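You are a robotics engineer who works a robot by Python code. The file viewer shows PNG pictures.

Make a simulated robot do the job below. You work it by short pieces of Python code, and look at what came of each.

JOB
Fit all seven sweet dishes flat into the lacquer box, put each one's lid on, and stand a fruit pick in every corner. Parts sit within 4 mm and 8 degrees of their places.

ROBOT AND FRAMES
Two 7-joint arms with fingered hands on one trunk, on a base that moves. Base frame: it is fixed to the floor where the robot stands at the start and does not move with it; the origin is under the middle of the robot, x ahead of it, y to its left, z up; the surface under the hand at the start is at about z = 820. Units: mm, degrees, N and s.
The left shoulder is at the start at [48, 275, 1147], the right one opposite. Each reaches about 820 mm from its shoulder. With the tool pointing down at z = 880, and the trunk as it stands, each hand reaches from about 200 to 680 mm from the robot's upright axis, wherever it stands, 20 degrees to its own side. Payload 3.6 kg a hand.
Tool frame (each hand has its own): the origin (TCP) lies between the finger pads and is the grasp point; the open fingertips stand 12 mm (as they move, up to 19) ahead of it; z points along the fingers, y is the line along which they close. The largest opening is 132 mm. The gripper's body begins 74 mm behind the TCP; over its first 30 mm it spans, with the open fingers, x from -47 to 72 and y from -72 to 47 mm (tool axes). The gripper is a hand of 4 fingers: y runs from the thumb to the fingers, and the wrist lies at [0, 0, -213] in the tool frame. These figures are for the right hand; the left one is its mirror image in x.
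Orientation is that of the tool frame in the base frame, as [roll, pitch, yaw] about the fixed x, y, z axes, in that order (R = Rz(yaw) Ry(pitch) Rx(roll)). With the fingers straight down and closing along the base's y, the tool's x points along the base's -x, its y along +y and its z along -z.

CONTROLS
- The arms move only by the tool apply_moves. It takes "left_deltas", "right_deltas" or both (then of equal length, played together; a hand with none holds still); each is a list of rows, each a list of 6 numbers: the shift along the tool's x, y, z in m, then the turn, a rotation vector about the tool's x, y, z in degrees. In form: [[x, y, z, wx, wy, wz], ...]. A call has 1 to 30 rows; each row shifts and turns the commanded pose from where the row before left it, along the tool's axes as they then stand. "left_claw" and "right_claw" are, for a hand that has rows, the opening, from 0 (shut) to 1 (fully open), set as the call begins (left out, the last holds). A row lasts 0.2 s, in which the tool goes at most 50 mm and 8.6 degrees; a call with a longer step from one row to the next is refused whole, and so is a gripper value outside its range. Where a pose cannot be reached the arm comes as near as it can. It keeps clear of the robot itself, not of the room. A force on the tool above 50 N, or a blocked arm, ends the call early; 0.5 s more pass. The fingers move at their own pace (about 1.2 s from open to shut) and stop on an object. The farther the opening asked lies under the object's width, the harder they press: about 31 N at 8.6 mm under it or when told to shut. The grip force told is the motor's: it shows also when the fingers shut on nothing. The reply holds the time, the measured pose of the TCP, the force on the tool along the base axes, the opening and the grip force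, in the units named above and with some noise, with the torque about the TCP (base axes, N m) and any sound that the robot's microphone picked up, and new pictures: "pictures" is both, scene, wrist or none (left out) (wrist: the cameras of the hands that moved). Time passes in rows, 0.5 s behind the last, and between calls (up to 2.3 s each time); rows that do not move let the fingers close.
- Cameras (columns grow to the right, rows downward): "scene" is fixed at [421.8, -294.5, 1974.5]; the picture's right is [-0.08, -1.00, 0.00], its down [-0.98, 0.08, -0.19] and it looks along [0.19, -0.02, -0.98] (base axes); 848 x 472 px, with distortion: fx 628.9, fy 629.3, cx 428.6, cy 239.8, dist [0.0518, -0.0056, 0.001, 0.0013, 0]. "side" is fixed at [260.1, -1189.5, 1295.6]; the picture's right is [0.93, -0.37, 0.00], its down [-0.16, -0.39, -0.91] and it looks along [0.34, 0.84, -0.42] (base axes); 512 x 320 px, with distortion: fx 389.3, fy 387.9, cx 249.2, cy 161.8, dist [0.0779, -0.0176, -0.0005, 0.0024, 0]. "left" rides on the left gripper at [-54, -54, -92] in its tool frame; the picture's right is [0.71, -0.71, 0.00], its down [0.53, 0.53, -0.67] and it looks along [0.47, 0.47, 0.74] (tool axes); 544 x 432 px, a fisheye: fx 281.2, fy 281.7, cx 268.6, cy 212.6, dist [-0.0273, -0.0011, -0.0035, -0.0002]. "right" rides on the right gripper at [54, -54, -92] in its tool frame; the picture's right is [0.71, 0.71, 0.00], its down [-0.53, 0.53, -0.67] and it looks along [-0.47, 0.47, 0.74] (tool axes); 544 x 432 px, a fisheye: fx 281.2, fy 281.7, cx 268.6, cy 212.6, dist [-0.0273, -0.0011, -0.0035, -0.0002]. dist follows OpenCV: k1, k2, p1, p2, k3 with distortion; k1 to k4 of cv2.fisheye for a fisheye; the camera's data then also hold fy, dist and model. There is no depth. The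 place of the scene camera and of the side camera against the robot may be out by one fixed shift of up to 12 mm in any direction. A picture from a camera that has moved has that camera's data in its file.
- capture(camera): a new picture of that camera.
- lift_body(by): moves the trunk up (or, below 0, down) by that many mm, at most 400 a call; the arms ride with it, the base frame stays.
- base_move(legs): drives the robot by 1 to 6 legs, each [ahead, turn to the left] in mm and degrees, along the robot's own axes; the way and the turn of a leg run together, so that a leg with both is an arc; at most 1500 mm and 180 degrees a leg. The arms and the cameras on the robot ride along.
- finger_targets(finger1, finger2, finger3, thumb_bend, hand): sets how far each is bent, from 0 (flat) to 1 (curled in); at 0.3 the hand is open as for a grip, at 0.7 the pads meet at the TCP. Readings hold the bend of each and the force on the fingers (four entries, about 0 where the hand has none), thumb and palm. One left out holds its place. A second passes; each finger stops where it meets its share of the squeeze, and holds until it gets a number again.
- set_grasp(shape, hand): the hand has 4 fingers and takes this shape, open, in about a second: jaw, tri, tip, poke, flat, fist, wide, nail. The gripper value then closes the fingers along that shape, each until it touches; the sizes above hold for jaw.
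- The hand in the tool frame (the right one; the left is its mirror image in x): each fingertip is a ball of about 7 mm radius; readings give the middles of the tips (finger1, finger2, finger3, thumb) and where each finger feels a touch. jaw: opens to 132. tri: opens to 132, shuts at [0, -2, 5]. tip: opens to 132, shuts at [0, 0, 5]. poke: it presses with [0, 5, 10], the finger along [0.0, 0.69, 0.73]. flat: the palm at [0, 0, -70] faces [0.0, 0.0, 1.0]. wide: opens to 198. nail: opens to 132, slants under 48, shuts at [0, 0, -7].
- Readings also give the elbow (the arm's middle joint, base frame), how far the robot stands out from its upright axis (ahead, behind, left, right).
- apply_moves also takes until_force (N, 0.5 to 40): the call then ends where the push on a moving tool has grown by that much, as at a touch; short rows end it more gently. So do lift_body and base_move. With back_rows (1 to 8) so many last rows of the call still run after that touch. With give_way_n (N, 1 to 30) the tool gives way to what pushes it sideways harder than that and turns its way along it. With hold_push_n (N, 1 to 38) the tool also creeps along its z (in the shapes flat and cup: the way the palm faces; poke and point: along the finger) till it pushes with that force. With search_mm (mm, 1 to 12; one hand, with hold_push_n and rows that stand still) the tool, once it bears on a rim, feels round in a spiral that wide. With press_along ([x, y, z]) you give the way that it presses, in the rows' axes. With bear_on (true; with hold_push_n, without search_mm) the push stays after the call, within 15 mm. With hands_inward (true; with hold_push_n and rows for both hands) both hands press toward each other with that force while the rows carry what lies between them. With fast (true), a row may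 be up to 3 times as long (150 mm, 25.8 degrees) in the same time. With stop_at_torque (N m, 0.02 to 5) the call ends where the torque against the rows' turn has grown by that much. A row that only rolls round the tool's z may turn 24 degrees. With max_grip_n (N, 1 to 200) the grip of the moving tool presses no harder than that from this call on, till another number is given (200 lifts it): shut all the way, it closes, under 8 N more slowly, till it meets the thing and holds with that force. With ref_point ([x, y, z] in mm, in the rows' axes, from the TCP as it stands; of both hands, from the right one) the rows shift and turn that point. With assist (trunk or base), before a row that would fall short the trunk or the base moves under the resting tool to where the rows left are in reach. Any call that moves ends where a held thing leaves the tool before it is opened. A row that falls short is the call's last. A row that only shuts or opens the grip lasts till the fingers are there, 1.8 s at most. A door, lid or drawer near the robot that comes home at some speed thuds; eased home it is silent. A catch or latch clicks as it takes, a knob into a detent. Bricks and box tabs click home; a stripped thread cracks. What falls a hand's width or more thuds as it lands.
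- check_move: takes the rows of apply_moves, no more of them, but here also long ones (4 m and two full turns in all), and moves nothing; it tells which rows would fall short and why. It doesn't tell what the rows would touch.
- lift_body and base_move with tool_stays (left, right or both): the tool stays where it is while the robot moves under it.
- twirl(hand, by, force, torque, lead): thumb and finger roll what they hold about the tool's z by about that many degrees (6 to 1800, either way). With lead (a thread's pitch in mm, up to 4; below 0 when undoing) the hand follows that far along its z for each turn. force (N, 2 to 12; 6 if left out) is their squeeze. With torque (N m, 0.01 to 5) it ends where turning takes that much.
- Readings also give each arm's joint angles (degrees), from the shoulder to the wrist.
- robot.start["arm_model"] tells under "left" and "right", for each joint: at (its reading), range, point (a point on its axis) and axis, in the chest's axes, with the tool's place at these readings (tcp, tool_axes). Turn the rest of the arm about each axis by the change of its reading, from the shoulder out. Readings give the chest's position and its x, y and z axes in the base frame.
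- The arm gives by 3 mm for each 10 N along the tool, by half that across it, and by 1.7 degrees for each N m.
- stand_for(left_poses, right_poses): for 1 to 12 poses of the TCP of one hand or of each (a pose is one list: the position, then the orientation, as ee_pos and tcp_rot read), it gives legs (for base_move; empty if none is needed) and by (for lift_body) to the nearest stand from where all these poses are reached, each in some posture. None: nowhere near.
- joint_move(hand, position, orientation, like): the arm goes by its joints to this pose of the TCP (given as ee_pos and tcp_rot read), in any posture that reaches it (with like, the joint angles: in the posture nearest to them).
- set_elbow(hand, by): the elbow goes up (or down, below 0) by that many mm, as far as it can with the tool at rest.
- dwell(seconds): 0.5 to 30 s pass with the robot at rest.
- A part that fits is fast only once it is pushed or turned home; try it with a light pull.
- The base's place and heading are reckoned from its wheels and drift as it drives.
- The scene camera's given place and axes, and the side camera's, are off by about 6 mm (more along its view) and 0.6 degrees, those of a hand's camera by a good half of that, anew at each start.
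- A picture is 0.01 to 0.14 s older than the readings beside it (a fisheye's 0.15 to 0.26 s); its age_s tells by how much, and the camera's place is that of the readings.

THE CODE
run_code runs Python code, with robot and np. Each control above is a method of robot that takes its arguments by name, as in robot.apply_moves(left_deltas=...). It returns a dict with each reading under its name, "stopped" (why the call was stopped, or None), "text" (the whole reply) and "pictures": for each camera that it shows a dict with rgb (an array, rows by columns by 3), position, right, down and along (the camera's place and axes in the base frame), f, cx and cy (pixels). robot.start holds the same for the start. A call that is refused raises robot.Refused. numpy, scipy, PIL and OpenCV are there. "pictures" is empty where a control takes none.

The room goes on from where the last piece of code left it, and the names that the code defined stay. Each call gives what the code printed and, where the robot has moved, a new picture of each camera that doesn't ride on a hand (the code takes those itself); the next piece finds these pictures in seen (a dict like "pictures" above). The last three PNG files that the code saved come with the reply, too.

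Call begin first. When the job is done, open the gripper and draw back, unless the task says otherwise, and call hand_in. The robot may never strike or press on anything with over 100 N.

Request:
begin()

```text
The code runs in /workdir/runs/start0.
time: 0.0
left_ee_pos: [417.4, 25.8, 1107.3]
left_tcp_rot: [-179.9, 0.0, 179.9]
left_contact_force: [-0.3, 1.0, -0.8]
left_ft_torque: [-0.02, -0.02, -0.01]
left_grip_width: 132.0
left_grip_force: 0.0
left_shape: jaw
left_bend: [0.3, 0.3, 0.3, 0.3]
left_finger forces: [0.1, 0.0, 0.0, 0.0, 0.1, 0.0]
left_fingertips: [[-72.7, 0.3, 5.7], [-0.1, 73.6, 4.6], [72.3, -1.0, 5.0], [0.0, -72.4, 5.0]]
left_joint angles: [104.5, 30.5, -60.3, 86.1, -75.2, 105.7, -8.6]
left_elbow: [347.6, 289.5, 1235.3]
right_ee_pos: [396.8, -412.1, 1148.5]
right_tcp_rot: [180.0, 0.0, -180.0]
right_contact_force: [-0.1, 0.9, 0.2]
right_ft_torque: [0.0, 0.01, -0.01]
right_grip_width: 131.7
right_grip_force: 0.1
right_shape: jaw
right_bend: [0.3, 0.3, 0.3, 0.3]
right_finger forces: [0.1, 0.0, 0.1, 0.0, 0.0, 0.1]
right_fingertips: [[72.8, -0.3, 4.5], [0.1, 72.1, 4.4], [-72.1, 0.1, 6.1], [-0.1, -72.5, 5.1]]
right_joint angles: [86.2, 87.9, -49.4, 99.2, -69.5, 115.2, 128.0]
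right_elbow: [177.2, -547.9, 1230.5]
trunk travel left (down, up): [-400.0, 276.0]
robot x, y, heading: [3.9, -0.4, -0.2]
stands out: [499.0, 253.0, 360.0, 614.0]
chest position: [8.1, 0.5, 1121.6]
chest axes: [[0.9992, 0.0, -0.0389], [0.0, 1.0, 0.0], [0.0389, 0.0, 0.9992]]
at 0 s; pictures: scene, side
```

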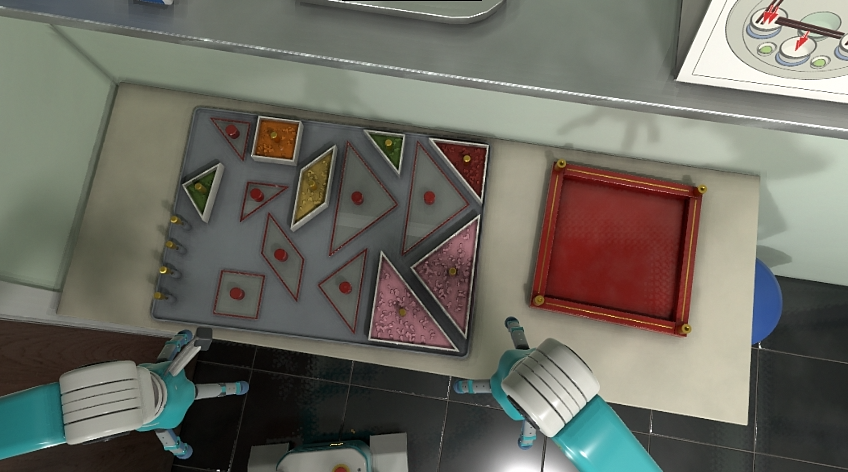

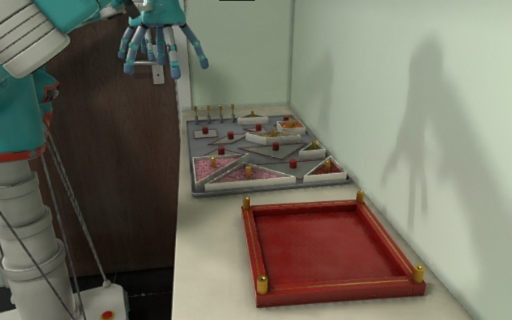

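```python
import numpy as np, cv2, os, json
from PIL import Image
print(os.getcwd())
print(robot.start.keys())
for k,v in robot.start.items():
    if k not in ('pictures','text'): print(k, v)
P=robot.start['pictures']
for k,v in P.items():
    print(k, {a:b for a,b in v.items() if a!='rgb'})
def save(im,name,box=None,s=1):
    if box is not None:
        x0,y0,x1,y1=box; im=im[y0:y1,x0:x1]
    if s!=1: im=cv2.resize(im,None,fx=s,fy=s,interpolation=cv2.INTER_CUBIC)
    Image.fromarray(im).save(name)
save(P['scene']['rgb'],'a.png',(140,90,510,370),4)
save(P['scene']['rgb'],'b.png',(510,140,730,350),5)
save(P['side']['rgb'],'c.png',(170,90,440,320),5)
```

```text
/workdir/runs/start0
dict_keys(['stopped', 'text', 'time', 'left_ee_pos', 'left_tcp_rot', 'left_contact_force', 'left_ft_torque', 'left_grip_width', 'left_grip_force', 'left_shape', 'left_bend', 'left_finger forces', 'left_fingertips', 'left_joint angles', 'left_elbow', 'right_ee_pos', 'right_tcp_rot', 'right_contact_force', 'right_ft_torque', 'right_grip_width', 'right_grip_force', 'right_shape', 'right_bend', 'right_finger forces', 'right_fingertips', 'right_joint angles', 'right_elbow', 'trunk travel left (down, up)', 'robot x, y, heading', 'stands out', 'chest position', 'chest axes', 'pictures', 'arm_model'])
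stopped None
time 0.0
left_ee_pos [417.4, 25.8, 1107.3]
left_tcp_rot [-179.9, 0.0, 179.9]
left_contact_force [-0.3, 1.0, -0.8]
left_ft_torque [-0.02, -0.02, -0.01]
left_grip_width 132.0
left_grip_force 0.0
left_shape jaw
left_bend [0.3, 0.3, 0.3, 0.3]
left_finger forces [0.1, 0.0, 0.0, 0.0, 0.1, 0.0]
left_fingertips [[-72.7, 0.3, 5.7], [-0.1, 73.6, 4.6], [72.3, -1.0, 5.0], [0.0, -72.4, 5.0]]
left_joint angles [104.5, 30.5, -60.3, 86.1, -75.2, 105.7, -8.6]
left_elbow [347.6, 289.5, 1235.3]
right_ee_pos [396.8, -412.1, 1148.5]
right_tcp_rot [180.0, 0.0, -180.0]
right_contact_force [-0.1, 0.9, 0.2]
right_ft_torque [0.0, 0.01, -0.01]
right_grip_width 131.7
right_grip_force 0.1
right_shape jaw
right_bend [0.3, 0.3, 0.3, 0.3]
right_finger forces [0.1, 0.0, 0.1, 0.0, 0.0, 0.1]
right_fingertips [[72.8, -0.3, 4.5], [0.1, 72.1, 4.4], [-72.1, 0.1, 6.1], [-0.1, -72.5, 5.1]]
right_joint angles [86.2, 87.9, -49.4, 99.2, -69.5, 115.2, 128.0]
right_elbow [177.2, -547.9, 1230.5]
trunk travel left (down, up) [-400.0, 276.0]
robot x, y, heading [3.9, -0.4, -0.2]
stands out [499.0, 253.0, 360.0, 614.0]
chest position [8.1, 0.5, 1121.6]
chest axes [[0.9992, 0.0, -0.0389], [0.0, 1.0, 0.0], [0.0389, 0.0, 0.9992]]
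arm_model {'left': {'at': [104.45, 30.48, -60.33, 86.06, -75.21, 105.69, -8.65], 'range': [[-66.0, 170.0], [-23.0, 147.0], [-147.0, 147.0], [2.0, 144.0], [-164.0, 164.0], [-115.0, 115.0], [-172.0, 172.0]], 'point': [[18.9, 214.6, 1.5], [38.4, 275.2, 25.5], [126.6, 289.1, 53.6], [334.4, 293.3, 126.8], [374.0, 211.8, 160.5], [400.3, 25.4, 214.5], [402.4, 25.4, 159.5]], 'axis': [[0.0003, -0.9554, -0.2955], [-0.2504, -0.2861, 0.9249], [-0.9421, -0.1479, -0.3008], [0.3279, -0.2201, -0.9187], [-0.1342, 0.9518, -0.2759], [0.9879, 0.1505, 0.0386], [-0.039, 0.0, 0.9992]], 'slides': [False, False, False, False, False, False, False], 'tcp': [408.6, 25.4, 1.8], 'tool_axes': [[-0.9992, -0.0001, -0.039], [-0.0001, 1.0, 0.0], [0.039, 0.0, -0.9992]]}, 'right': {'at': [86.15, 87.89, -49.36, 99.21, -69.46, 115.24, 128.05], 'range': [[-66.0, 170.0], [-23.0, 147.0], [-147.0, 147.0], [2.0, 144.0], [-164.0, 164.0], [-115.0, 115.0], [-172.0, 172.0]], 'point': [[18.9, -214.5, 1.5], [39.0, -277.0, 19.4], [69.8, -362.0, 43.6], [163.9, -548.2, 114.6], [241.0, -521.0, 166.1], [377.2, -411.8, 255.0], [379.3, -411.8, 200.0]], 'axis': [[-0.0003, -0.9553, 0.2956], [-0.0663, -0.2949, -0.9532], [0.3296, -0.9082, 0.2581], [-0.5631, 0.0303, 0.8259], [0.6953, 0.5575, 0.4536], [-0.6158, 0.7875, -0.0239], [0.0387, -0.0001, -0.9993]], 'slides': [False, False, False, False, False, False, False], 'tcp': [385.4, -411.8, 42.2], 'tool_axes': [[-0.9993, 0.0, -0.0387], [0.0, 1.0, -0.0001], [0.0387, -0.0001, -0.9993]]}}
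scene {'position': array([ 421.8, -294.5, 1974.5]), 'right': array([-0.0818, -0.9966,  0.    ]), 'down': array([-0.9784,  0.0803, -0.1907]), 'along': array([ 0.1901, -0.0156, -0.9816]), 'f': 628.9, 'cx': 428.6, 'cy': 239.8, 'fy': 629.3, 'dist': array([ 0.0518, -0.0056,  0.001 ,  0.0013,  0.    ]), 'model': 'radial', 'age_s': 0.045}
right {'position': array([ 343.6, -465.2, 1240.2]), 'right': array([-0.7074,  0.7068,  0.0009]), 'down': array([0.5269, 0.5265, 0.6672]), 'along': array([ 0.4711,  0.4724, -0.7449]), 'f': 281.2, 'cx': 268.6, 'cy': 212.6, 'fy': 281.7, 'dist': array([-0.0273, -0.0011, -0.0035, -0.0002]), 'model': 'fisheye', 'age_s': 0.156}
left {'position': array([ 473.1,  -27.6, 1199.1]), 'right': array([-7.072e-01, -7.070e-01, -2.000e-04]), 'down': array([-0.5259,  0.5258,  0.6685]), 'along': array([-0.4726,  0.4728, -0.7437]), 'f': 281.2, 'cx': 268.6, 'cy': 212.6, 'fy': 281.7, 'dist': array([-0.0273, -0.0011, -0.0035, -0.0002]), 'model': 'fisheye', 'age_s': 0.167}
side {'position': array([  260.1, -1189.5,  1295.6]), 'right': array([ 0.9277, -0.3732,  0.    ]), 'down': array([-0.1559, -0.3874, -0.9086]), 'along': array([ 0.3391,  0.843 , -0.4176]), 'f': 389.3, 'cx': 249.2, 'cy': 161.8, 'fy': 387.9, 'dist': array([ 0.0779, -0.0176, -0.0005,  0.0024,  0.    ]), 'model': 'radial', 'age_s': 0.041}
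at 0 s; pictures: a.png, b.png, c.png
```

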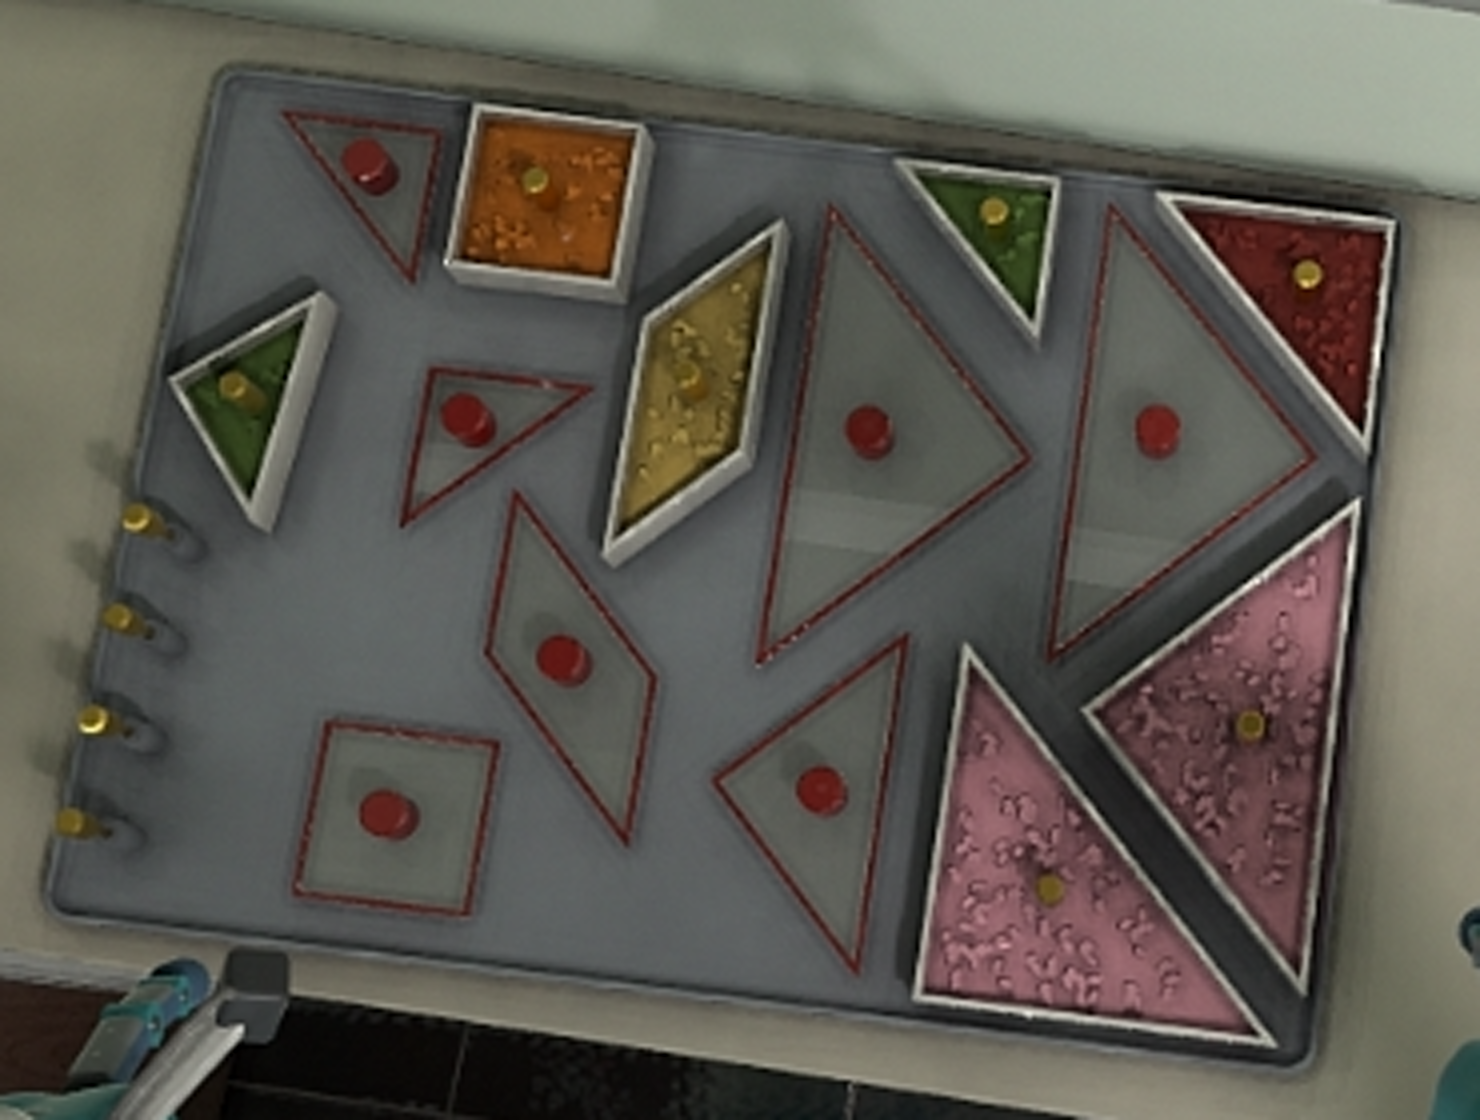

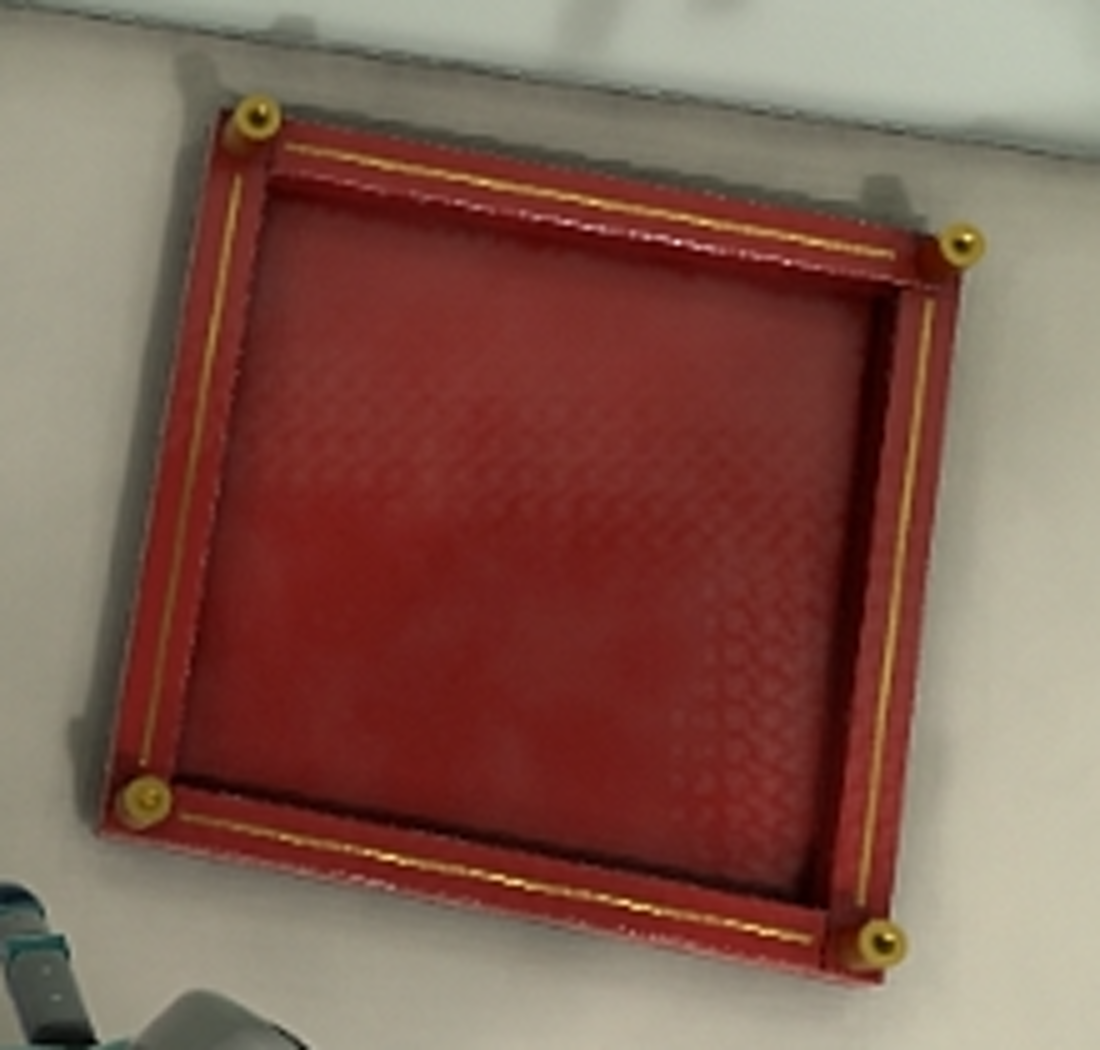

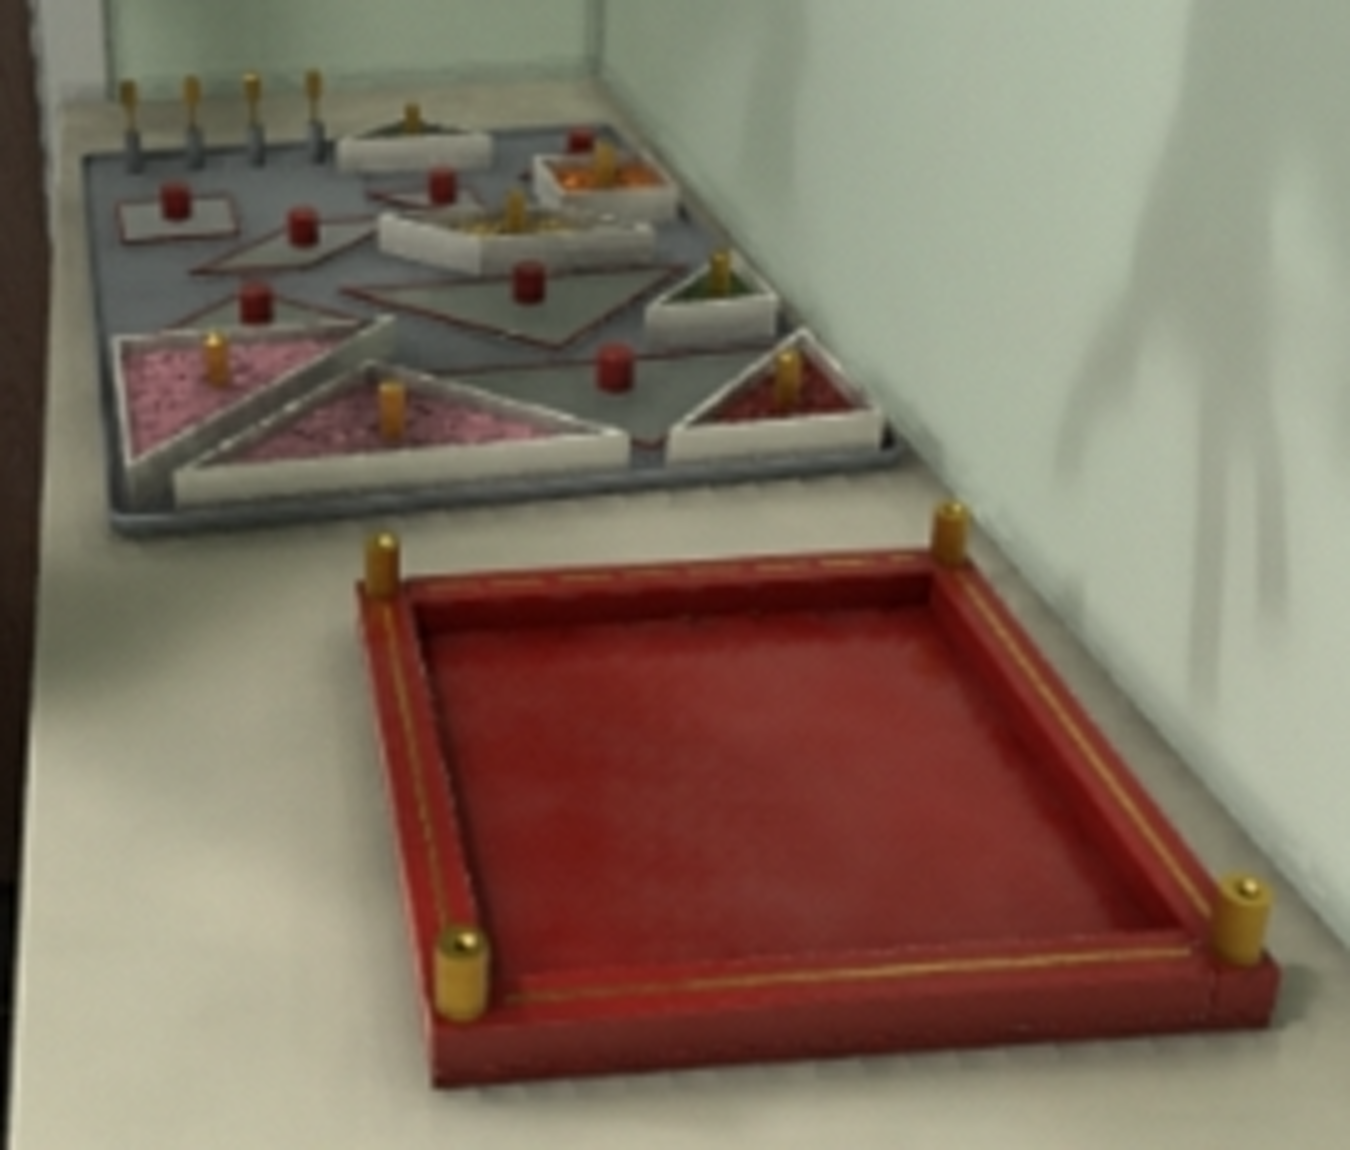

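```python
from scipy.spatial.transform import Rotation as Rot
np.set_printoptions(precision=2,suppress=True,linewidth=160)
def Kof(c): return np.array([[c['f'],0,c['cx']],[0,c['fy'],c['cy']],[0,0,1.]])
def Rc(c):
    R=np.array([c['right'],c['down'],c['along']],float).T
    u,s,vt=np.linalg.svd(R); return u@vt
def rays(c,px):
    px=np.array(px,float).reshape(-1,1,2)
    if c['model']=='fisheye':
        K=Kof(c);k=c['dist']
        m=(px.reshape(-1,2)-[c['cx'],c['cy']])/[c['f'],c['fy']]
        td=np.linalg.norm(m,axis=1); th=td.copy()
        for _ in range(15):
            f=th*(1+k[0]*th**2+k[1]*th**4+k[2]*th**6+k[3]*th**8)-td
            df=1+3*k[0]*th**2+5*k[1]*th**4+7*k[2]*th**6+9*k[3]*th**8
            th-=f/df
        d=np.c_[m/np.maximum(td,1e-9)[:,None]*np.sin(th)[:,None],np.cos(th)]
    else:
        u=cv2.undistortPoints(px,Kof(c),np.array(c['dist'],float)).reshape(-1,2)
        d=np.c_[u,np.ones(len(u))]; d/=np.linalg.norm(d,axis=1)[:,None]
    return d@Rc(c).T
def proj(c,X):
    X=np.array(X,float).reshape(-1,3)
    p=(X-c['position'])@Rc(c)
    k=c['dist']
    if c['model']=='fisheye':
        r=np.linalg.norm(p[:,:2],axis=1); th=np.arctan2(r,p[:,2])
        td=th*(1+k[0]*th**2+k[1]*th**4+k[2]*th**6+k[3]*th**8)
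        m=p[:,:2]/np.maximum(r,1e-9)[:,None]*td[:,None]
    else:
        x=p[:,0]/p[:,2];y=p[:,1]/p[:,2];r2=x*x+y*y
        g=1+k[0]*r2+k[1]*r2**2+k[4]*r2**3
        m=np.c_[x*g+2*k[2]*x*y+k[3]*(r2+2*x*x), y*g+k[2]*(r2+2*y*y)+2*k[3]*x*y]
    return m*[c['f'],c['fy']]+[c['cx'],c['cy']]
def onz(c,px,z):
    d=rays(c,px); t=(z-c['position'][2])/d[:,2]
    return c['position']+d*t[:,None]
def tri(obs):
    A=np.zeros((3,3));b=np.zeros(3)
    for c,p in obs:
        d=rays(c,p)[0]; M=np.eye(3)-np.outer(d,d); A+=M; b+=M@c['position']
    X=np.linalg.solve(A,b)
    return X,[float(np.linalg.norm(proj(c,X)[0]-p)) for c,p in obs]
S0=P['scene'];D0=P['side']
def un(p,o,s): return (np.array(p,float)+0.5)/s-0.5+o
A=lambda p:un(p,(140,90),4); B=lambda p:un(p,(510,140),5); C=lambda p:un(p,(170,90),5)
for n,a,c in [('sockFL',B((257,116)),C((950,510))),('sockFR',B((962,245)),C((1246,886))),('sockNL',B((147,800)),C((382,541))),('sockNR',B((882,943)),C((462,942))),
  ('inFL',B((270,172)),C((932,570))),('inNL',B((175,772)),C((412,600))),('outNR',B((884,983)),C((433,1030))),
  ('postM',A((1307,274)),C((788,356))),('postL1',A((1250,724)),C((392,386))),('postL2',A((1049,888)),C((215,340))),('postS1',A((993,211)),C((721,257))),
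  ('knobL1',A((1157,429)),C((615,352))),('knobL2',A((868,430)),C((528,268))),('knobsq',A((383,812)),C((175,190))),
  ('pick1',A((70,823)),C((128,83))),('pick4',A((137,518)),C((313,72))),('L1c',A((1302,992)),C((176,474))),('L1c2',A((1360,498)),C((628,432))),('lidL2tip',A((1030,456)),C((555,347)))]:
    print(n,*tri([(S0,a),(D0,c)]))
save(np.hstack([P['left']['rgb'],P['right']['rgb']]),'a.png',s=1.6)
save(S0['rgb'],'b.png',s=2)
save(D0['rgb'],'c.png',s=3)
```

```text
sockFL [ 766.14 -569.    868.72] [4.24457590295516, 3.5573507309698305]
sockFR [ 696.25 -814.44  871.4 ] [4.92198154075882, 5.654018697207825]
sockNL [ 521.61 -498.95  868.18] [4.680382172619374, 3.762411362651306]
sockNR [ 452.42 -744.52  868.88] [4.532437621809119, 4.94945132753298]
inFL [ 752.34 -577.44  845.24] [4.761639523596824, 4.066425475249583]
inNL [ 531.28 -513.97  844.72] [3.728923266062743, 3.0671344179157205]
outNR [ 439.18 -752.53  844.78] [4.481949710790583, 5.002357763087821]
postM [ 790.71 -397.38  867.35] [4.52248976726964, 3.2098164092156902]
postL1 [ 585.14 -351.69  867.02] [4.59614111068184, 3.191497812272918]
postL2 [ 520.09 -256.71  864.82] [4.483468954289693, 2.899387155785487]
postS1 [ 834.13 -255.26  864.72] [4.586895534069373, 2.8887346893328263]
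knobL1 [ 728.57 -322.76  849.03] [4.745958850805798, 3.198554726977105]
knobL2 [ 739.23 -189.15  847.81] [4.62934566699692, 2.807422137818353]
knobsq [580.95  38.91 844.99] [4.643534738322452, 2.4231660791716227]
pick1 [582.1  159.07 887.43] [4.97977329836058, 2.3404542652647162]
pick4 [714.06 129.49 888.9 ] [4.8610961413992735, 2.317284657593689]
L1c [ 466.69 -364.19  846.22] [4.36403251165612, 3.1449489650172366]
L1c2 [ 688.32 -413.15  849.35] [4.846646424267583, 3.5429085151342052]
lidL2tip [ 724.4  -261.86  827.8 ] [3.7319458160144565, 2.417162388010428]
at 0 s; pictures: a.png, b.png, c.png
```

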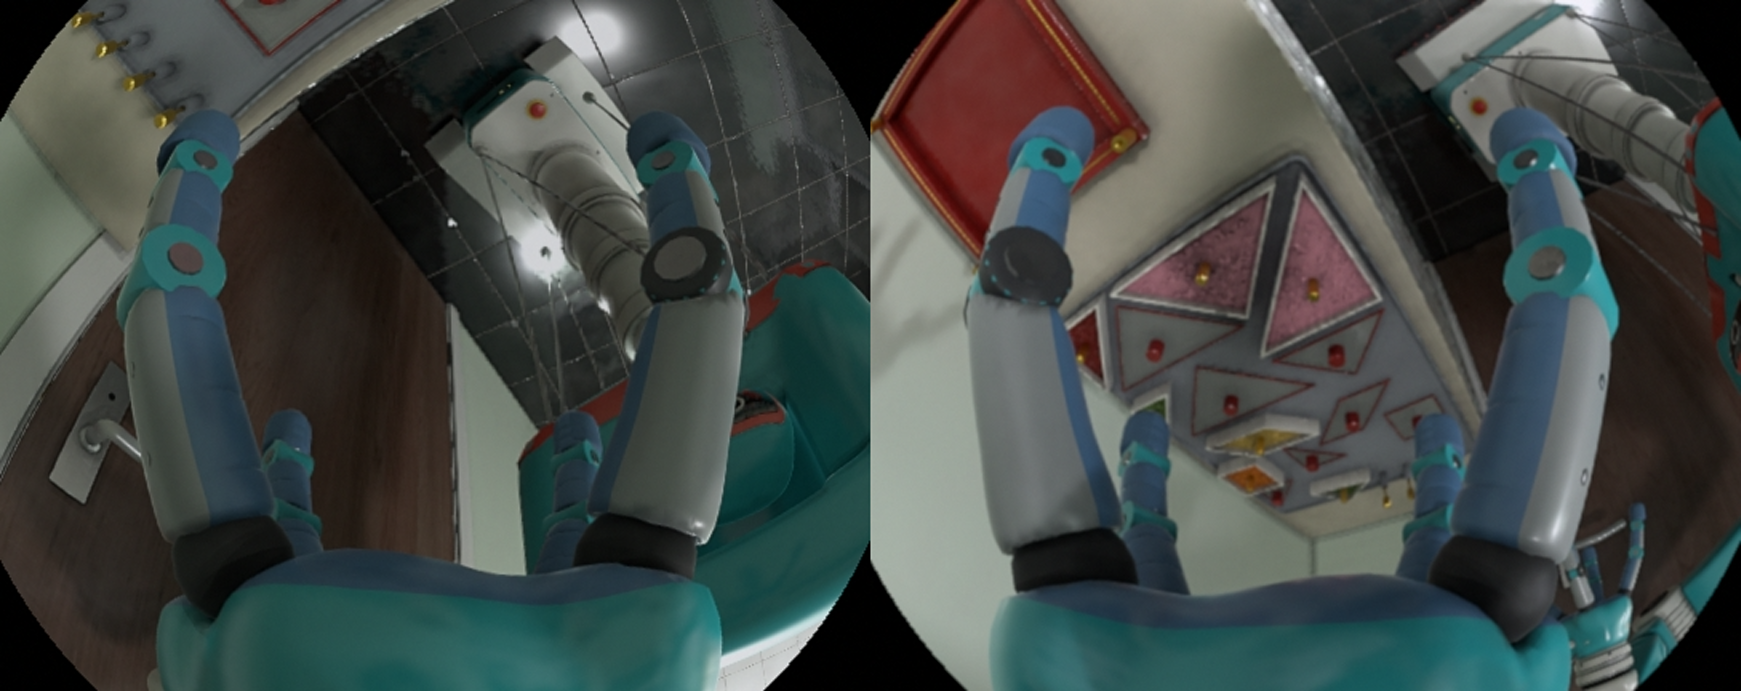

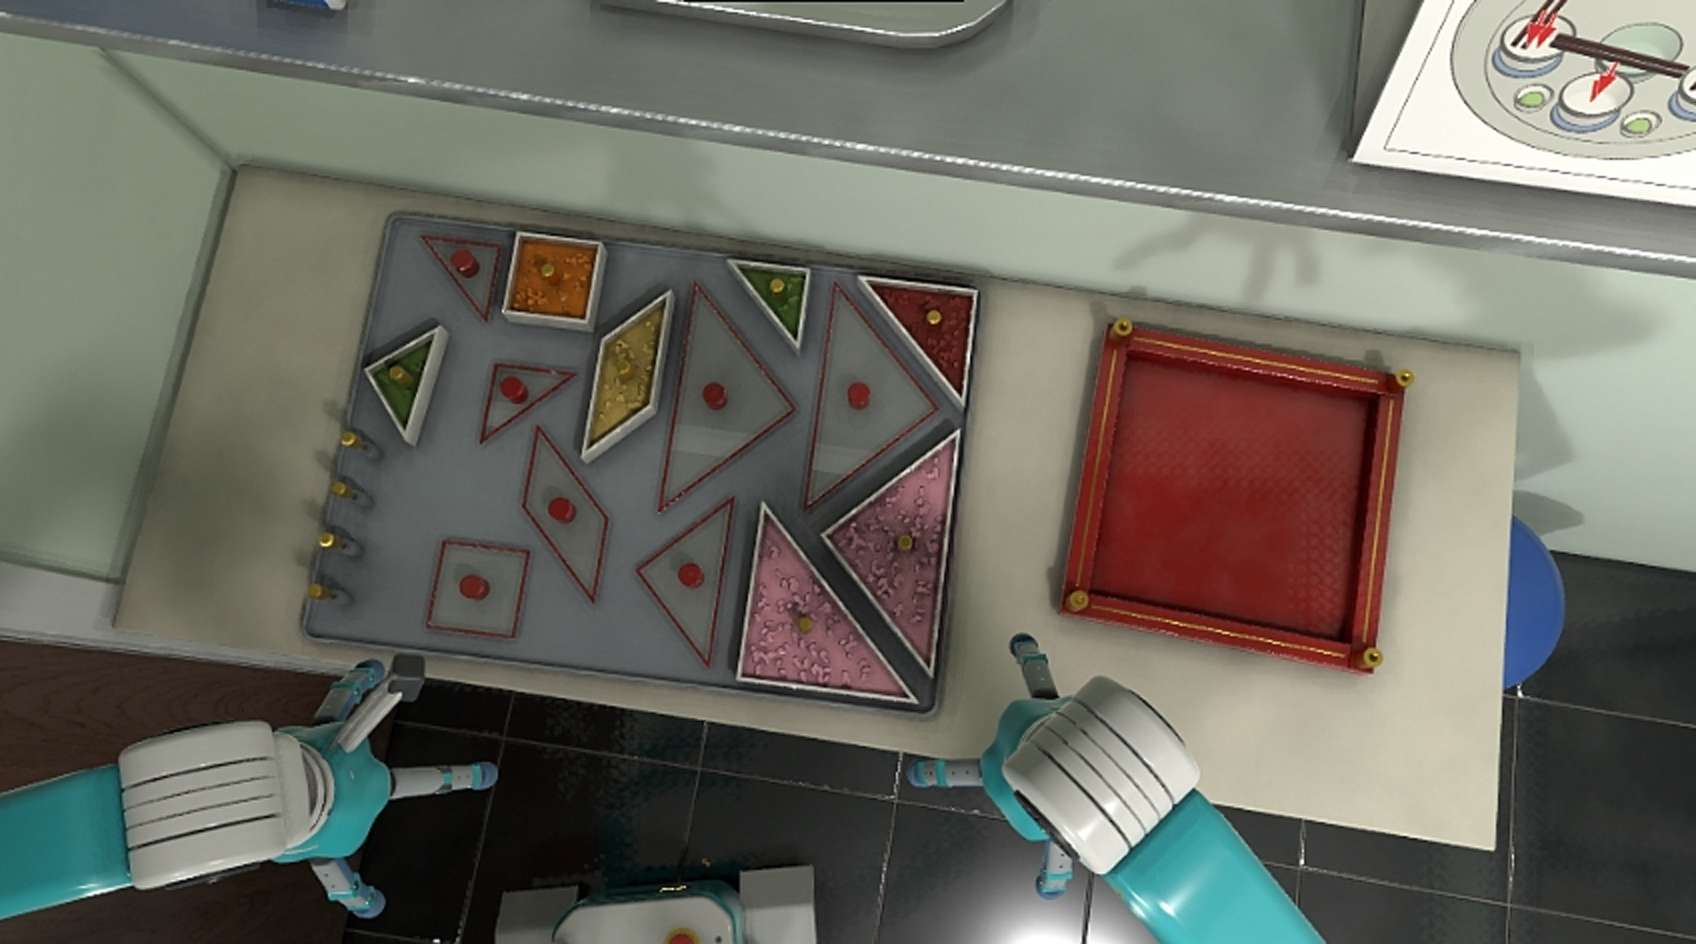

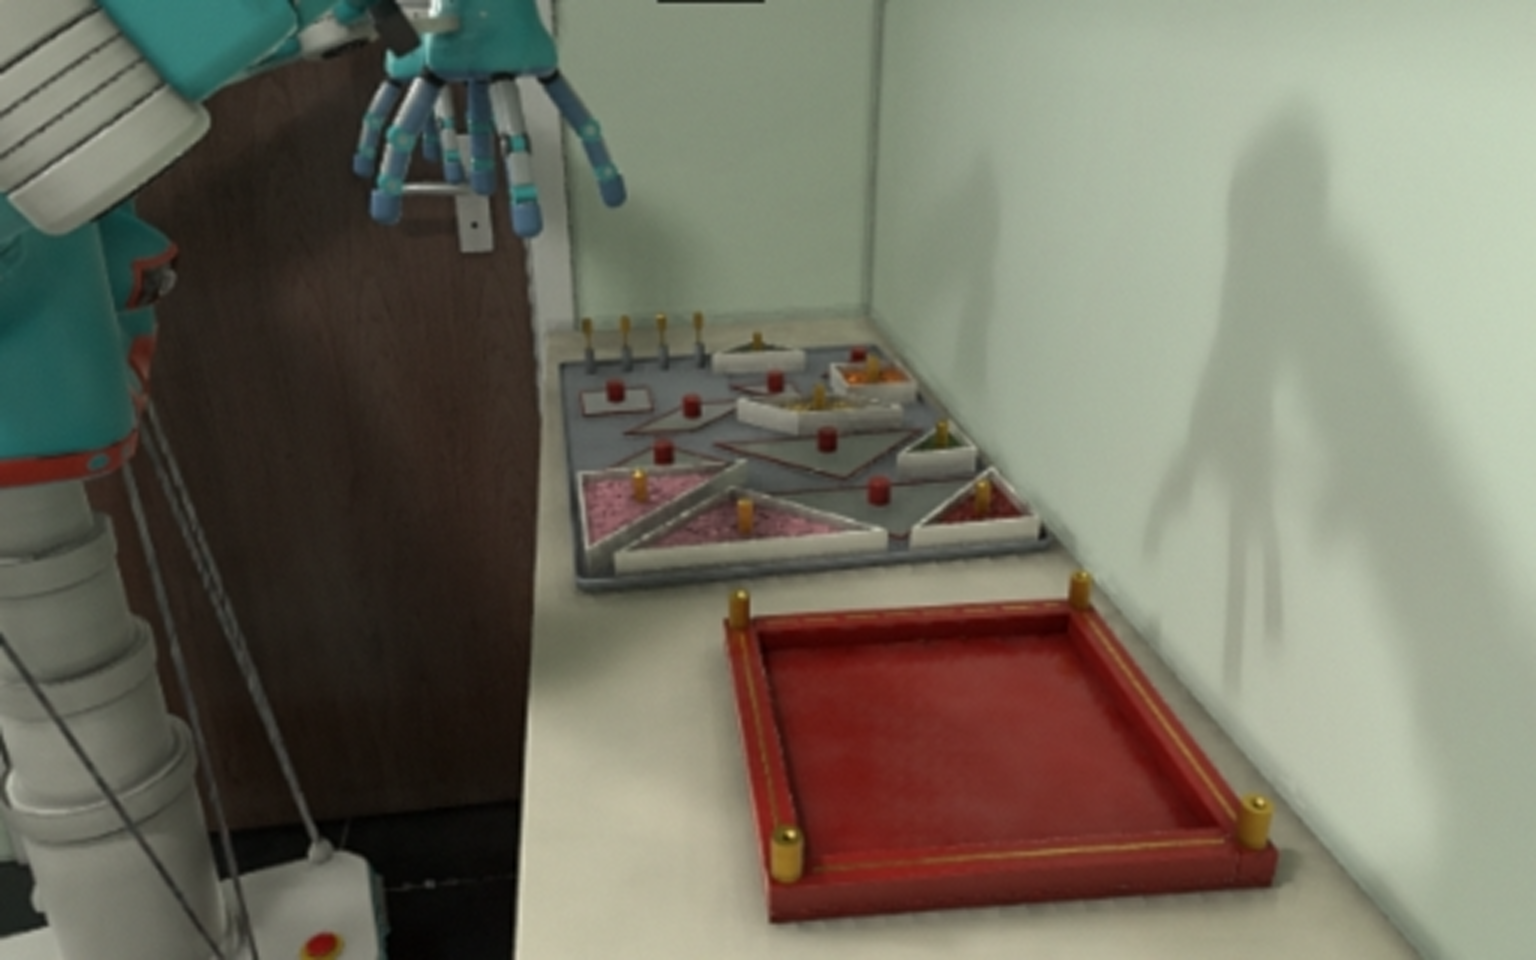

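```python
import time
H=lambda p:un(p,(0,0),2)
tb=onz(S0,[H((238,165)),H((1520,352)),H((1494,850)),H((114,626))],820); print(tb)
d=tb[0]-tb[1]; ang=np.degrees(np.arctan2(d[1],d[0]))-90; print('ang',ang, np.degrees(np.arctan2(*(tb[3]-tb[2])[[1,0]]))-90)
def toT(X,a=ang):
    X=np.array(X,float).reshape(-1,3); return X@Rot.from_euler('z',a,degrees=True).as_matrix()
print(toT(tb))
posts={'M':(1307,274),'L1':(1250,724),'L2':(1049,888),'S1':(993,211),'P':(684,372),'Q':(535,180),'S2':(232,386)}
knobs={'La':(1157,429),'Lb':(868,430),'M':(820,790),'P':(561,659),'Q':(383,812),'Sa':(463,416),'Sb':(365,162)}
picks={1:(70,823),2:(92,720),3:(117,618),4:(137,518)}
socks={'FL':(257,116),'FR':(962,245),'NL':(147,800),'NR':(882,943)}
for k,p in posts.items(): X=onz(S0,A(p),866); print('post',k,X,toT(X))
for k,p in knobs.items(): X=onz(S0,A(p),848); print('knob',k,X,toT(X))
for k,p in picks.items(): X=onz(S0,A(p),888); print('pick',k,X,toT(X))
for k,p in socks.items(): X=onz(S0,B(p),869); print('sock',k,X,toT(X))
corn={'M':[(1154,193),(1397,219),(1366,452)],'L1':[(1360,496),(1081,711),(1302,994)],'L2':[(964,644),(914,999),(1276,1045)],'S1':[(892,158),(1060,177),(1038,341)],'P':[(783,220),(641,320),(601,553),(744,452)],'Q':[(475,103),(644,123),(614,284),(444,264)],'S2':[(320,291),(167,379),(252,519)]}
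for k,v in corn.items():
    X=onz(S0,[A(p) for p in v],847); print(k,toT(X)[:,:2].tolist(),np.linalg.norm(X-np.roll(X,-1,0),axis=1),toT(X.mean(0)))
X=onz(S0,[B(p) for p in [(270,172),(900,281),(826,912),(175,772)]],845);print(toT(X),np.linalg.norm(X-np.roll(X,-1,0),axis=1))
print('base',onz(S0,[H((500,892)),H((812,868))],150))
```

```text
[[1004.85  260.92  820.  ]
 [ 716.93 -942.57  820.  ]
 [ 274.16 -837.04  820.  ]
 [ 567.3   365.8   820.  ]]
ang -13.454755372251967 -13.696436155369724
[[ 916.57  487.57  820.  ]
 [ 916.57 -749.88  820.  ]
 [ 461.39 -750.27  820.  ]
 [ 466.62  487.76  820.  ]]
post M [[ 783.28 -393.89  866.  ]] [[ 853.43 -200.82  866.  ]]
post L1 [[ 577.42 -349.23  866.  ]] [[ 642.83 -205.3   866.  ]]
post L2 [[ 512.39 -254.85  866.  ]] [[ 557.63 -128.63  866.  ]]
post S1 [[ 825.46 -252.02  866.  ]] [[861.44 -53.03 866.  ]]
post P [[ 759.98 -106.17  866.  ]] [[763.82  73.57 866.  ]]
post Q [[857.36 -42.13 866.  ]] [[843.63 158.52 866.  ]]
post S2 [[769.74  97.71 866.  ]] [[725.88 274.13 866.  ]]
knob La [[ 720.43 -319.51  848.  ]] [[ 775.   -143.12  848.  ]]
knob Lb [[ 730.86 -186.37  848.  ]] [[754.16 -11.2  848.  ]]
knob M [[ 566.03 -154.92  848.  ]] [[586.54 -18.97 848.  ]]
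knob P [[635.25 -41.48 848.  ]] [[627.47 107.46 848.  ]]
knob Q [[572.5   39.83 848.  ]] [[547.52 171.95 848.  ]]
knob Sa [[752.62  -0.86 848.  ]] [[732.16 174.28 848.  ]]
knob Sb [[879.49  40.76 848.  ]] [[845.87 244.28 848.  ]]
pick 1 [[573.77 160.59 888.  ]] [[520.66 289.69 888.  ]]
pick 2 [[617.69 151.39 888.  ]] [[565.51 290.95 888.  ]]
pick 3 [[661.8  140.67 888.  ]] [[610.9 290.8 888. ]]
pick 4 [[705.92 131.88 888.  ]] [[655.86 292.51 888.  ]]
sock FL [[ 758.96 -564.94  869.  ]] [[ 869.58 -372.84  869.  ]]
sock FR [[ 689.36 -809.96  869.  ]] [[ 858.9  -627.33  869.  ]]
sock NL [[ 513.67 -496.23  869.  ]] [[ 615.04 -363.09  869.  ]]
sock NR [[ 445.01 -741.74  869.  ]] [[ 605.38 -617.84  869.  ]]
M [[888.3145544369261, -124.19523532397908], [892.9077314224434, -238.95865424616537], [779.092068094916, -240.0859285439853]] [114.86 113.82 159.25] [[ 853.44 -201.08  847.  ]]
L1 [[758.0226848798695, -240.21636915994307], [639.8479416028092, -129.13145683948616], [530.0780158893557, -245.70642825866213]] [162.19 160.12 228.01] [[ 642.65 -205.02  847.  ]]
L2 [[662.1281659135514, -71.65218476663478], [501.7738658058424, -76.44555538248659], [506.4085978147054, -237.49092691721188]] [160.43 161.11 227.49] [[ 556.77 -128.53  847.  ]]
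S1 [[886.5510227534061, 0.681771865250717], [889.3883622321592, -79.17985164928648], [808.5985208626047, -81.8469094426357]] [ 79.91  80.83 113.52] [[861.51 -53.45 847.  ]]
P [[848.5006945851889, 45.983403624612656], [790.3029667717739, 102.47178786127307], [678.5787187469481, 99.41249980961028], [735.3569814563109, 43.628128513656634]] [ 81.1  111.77  79.6  113.17] [[763.18  72.87 847.  ]]
Q [[882.983190708787, 199.78401343121772], [885.6086692302872, 119.32943783021922], [805.5384740354234, 118.19172952667893], [802.8695316099066, 198.12413644507362]] [80.5  80.08 79.98 80.13] [[844.25 158.86 847.  ]]
S2 [[781.0994660401659, 252.03942768180423], [728.8013845831659, 312.0611904797568], [670.0082397213343, 259.29477977720785]] [ 79.61  79.   111.33] [[726.64 274.47 847.  ]]
[[ 857.2  -384.1   845.  ]
 [ 850.13 -615.8   845.  ]
 [ 615.89 -607.2   845.  ]
 [ 629.52 -375.6   845.  ]] [231.81 234.4  232.   227.84]
base [[ 240.11  215.17  150.  ]
 [ 234.51 -215.3   150.  ]]
at 0 s; pictures: none, as the robot has not moved
```

```python
ST={'r':robot.start}
def RR(rpy): return Rot.from_euler('xyz',rpy,degrees=True)
def upd(r):
    if 'right_ee_pos' in r: ST['r']=r
    if r.get('stopped'): print('STOPPED:',r['stopped'])
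    for k in r:
        if 'sound' in k or 'heard' in k: print('SOUND',k,r[k])
    return r
def pose(h='right',r=None):
    r=r or ST['r']; return np.array(r[h+'_ee_pos'],float),RR(r[h+'_tcp_rot'])
def mkrows(p0,R0,p1,R1,step=30,astep=7,nmin=1,ease=False):
    rv=(R0.inv()*R1).as_rotvec(degrees=True)
    n=int(max(nmin,np.ceil(np.linalg.norm(p1-p0)/step),np.ceil(np.linalg.norm(rv)/astep)))
    w=np.ones(n)
    if ease and n>=2: w=np.r_[0.25,0.5,0.75,np.ones(max(n-2,0)),0.75,0.5,0.25]
    w=w/w.sum()
    rows=[];R=R0
    for a in w:
        rows.append(list(R.inv().apply((p1-p0)*a)/1000)+list(rv*a)); R=R*Rot.from_rotvec(rv*a,degrees=True)
    return [[float(x) for x in r] for r in rows]
def send(h,rows,claw=None,**kw):
    r=None
    for i in range(0,len(rows),30):
        a={h+'_deltas':rows[i:i+30]}
        if claw is not None and i==0: a[h+'_claw']=float(claw)
        r=upd(robot.apply_moves(**a,**kw))
        if r['stopped']: break
    return r
def goto(p,R=None,h='right',step=30,astep=7,claw=None,nmin=1,ease=False,**kw):
    p0,R0=pose(h)
    if R is None: R=R0
    return send(h,mkrows(p0,R0,np.array(p,float),R,step,astep,nmin,ease),claw,**kw)
def show(h='right'):
    r=ST['r']; print('t',r['time'],h,r[h+'_ee_pos'],r[h+'_tcp_rot'],'F',r[h+'_contact_force'],'w',r[h+'_grip_width'],'g',r[h+'_grip_force'],'q',r[h+'_joint angles'])
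def cap(c='right'):
    r=robot.capture(camera=c); return r['pictures'][c]
def down(yaw): return RR([180,0,yaw])
r=goto([200,-470,980],down(-180-30))
print(r['text'])
r=robot.capture(camera='right'); print(r.keys()); print(r['text'])
save(r['pictures']['right']['rgb'],'a.png',s=2)
```

```text
time: 3.0
left_ee_pos: [417.0, 25.9, 1107.1]
left_tcp_rot: [-179.9, -0.1, 179.9]
left_contact_force: [0.7, 0.3, 0.1]
left_ft_torque: [0.0, 0.01, 0.01]
left_grip_width: 132.0
left_grip_force: 0.2
left_shape: jaw
left_bend: [0.3, 0.3, 0.3, 0.3]
left_finger forces: [0.0, 0.0, 0.0, 0.0, 0.0, 0.0]
left_fingertips: [[-72.7, 0.3, 5.7], [-0.1, 73.6, 4.6], [72.3, -1.0, 5.0], [0.0, -72.4, 5.0]]
left_joint angles: [104.3, 30.5, -60.4, 86.2, -75.3, 105.6, -8.6]
left_elbow: [347.0, 291.2, 1234.5]
right_ee_pos: [199.4, -471.1, 980.7]
right_tcp_rot: [179.9, 0.0, 149.9]
right_contact_force: [1.0, -1.0, 1.1]
right_ft_torque: [0.03, 0.0, 0.0]
right_grip_width: 131.7
right_grip_force: 0.2
right_shape: jaw
right_bend: [0.3, 0.3, 0.3, 0.3]
right_finger forces: [0.0, 0.1, 0.0, 0.0, 0.1, 0.1]
right_fingertips: [[72.8, -0.3, 4.5], [0.1, 72.1, 4.4], [-72.1, 0.1, 6.1], [-0.1, -72.5, 5.1]]
right_joint angles: [69.1, 138.2, -75.4, 142.1, -70.2, 71.3, 138.4]
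right_elbow: [-72.8, -531.2, 1275.9]
right joints allow a turn about the tool's z of: [40.0, -310.0]
trunk travel left (down, up): [-400.0, 276.0]
robot x, y, heading: [3.9, -0.4, -0.2]
stands out: [499.0, 252.0, 360.0, 604.0]
chest position: [7.8, -0.2, 1124.3]
chest axes: [[0.9993, 0.0, -0.038], [0.0, 1.0, 0.0], [0.038, 0.0, 0.9993]]
dict_keys(['stopped', 'text', 'taken', 'pictures'])
taken
at 3 s; pictures: scene, side, a.png
```

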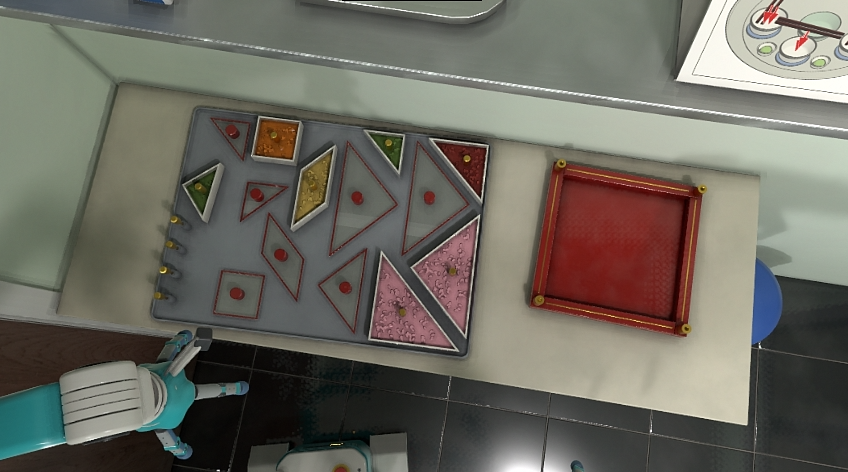

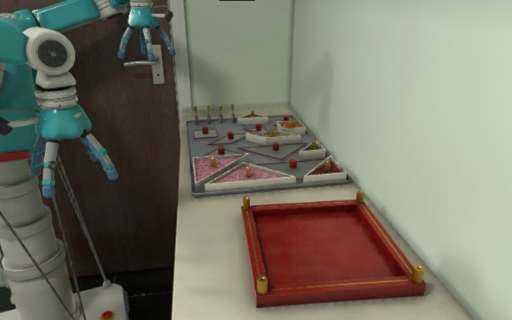

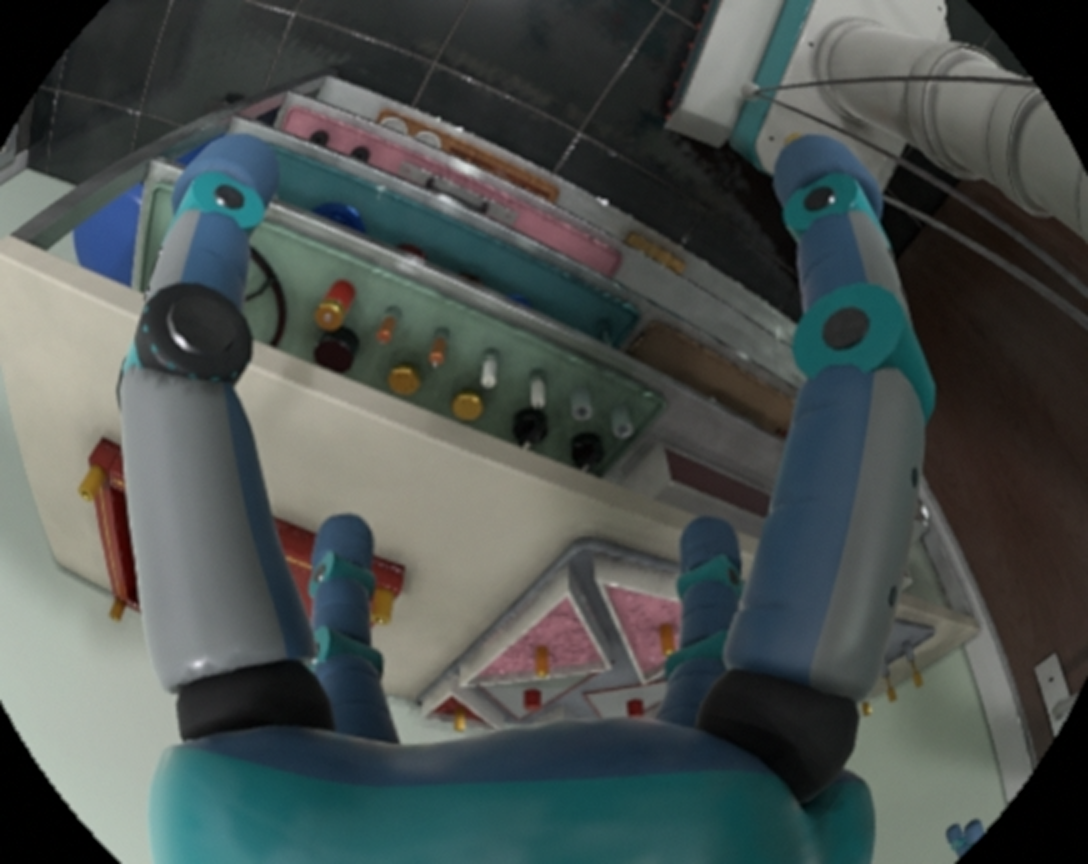

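```python
def body(r=None):
    r=r or ST['r']; print({k:r[k] for k in ['chest position','chest axes','robot x, y, heading','stands out','trunk travel left (down, up)']})
r=upd(robot.lift_body(by=-80)); body(); show('right'); show('left')
r=upd(robot.lift_body(by=80)); body(); show('right'); show('left')
def T2B(u,v,z): return Rot.from_euler('z',ang,degrees=True).apply([u,v,z])
for nm,pl in [('M+box',[(853,-200),(817,-500),(650,-580)]),('all',[(853,-200),(817,-500),(650,-580),(845,244),(520,290)])]:
    try:
        r=robot.stand_for(right_poses=[list(map(float,T2B(u,v,860)))+[180,0,120] for u,v in pl]); print(nm,r['text'])
    except robot.Refused as e: print(e)
```

```text
{'chest position': [17.8, 0.4, 1043.9], 'chest axes': [[0.9967, 0.0, -0.0816], [0.0, 1.0, 0.0], [0.0816, 0.0, 0.9967]], 'robot x, y, heading': [3.9, -0.4, -0.2], 'stands out': [498.0, 252.0, 360.0, 562.0], 'trunk travel left (down, up)': [-320.0, 356.0]}
t 4.6 right [199.0, -469.4, 902.4] [179.9, 0.0, 149.9] F [-0.3, -0.4, -0.1] w 131.7 g 0.1 q [47.2, 146.8, -60.9, 142.5, -60.6, 57.4, 129.6]
t 4.6 left [416.4, 23.8, 1027.0] [-179.9, 0.0, 179.9] F [0.2, -0.2, -0.6] w 132.0 g 0.1 q [106.6, 31.5, -59.6, 88.4, -74.7, 106.0, -6.5]
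{'chest position': [9.6, 0.5, 1123.0], 'chest axes': [[0.9992, 0.0, -0.0389], [0.0, 1.0, 0.0001], [0.0389, -0.0001, 0.9992]], 'robot x, y, heading': [3.9, -0.4, -0.2], 'stands out': [499.0, 252.0, 360.0, 556.0], 'trunk travel left (down, up)': [-400.0, 276.0]}
t 6.2 right [199.4, -469.3, 980.9] [180.0, -0.1, 149.9] F [-0.2, 0.6, 0.5] w 131.7 g 0.1 q [35.9, 146.5, -54.5, 141.1, -57.7, 53.4, 128.3]
t 6.2 left [418.1, 26.1, 1105.5] [179.8, -0.2, 180.0] F [-0.9, -0.4, -0.3] w 132.0 g 0.1 q [104.5, 30.6, -60.8, 86.0, -74.9, 105.4, -8.8]
M+box legs: [[0.0, -71.6], [237.2, 0.0], [0.0, 131.6]]
by: 0.0
all legs: [[0.0, -26.6], [167.7, 0.0], [0.0, 86.6]]
by: 0.0
at 6 s; pictures: scene, side
```

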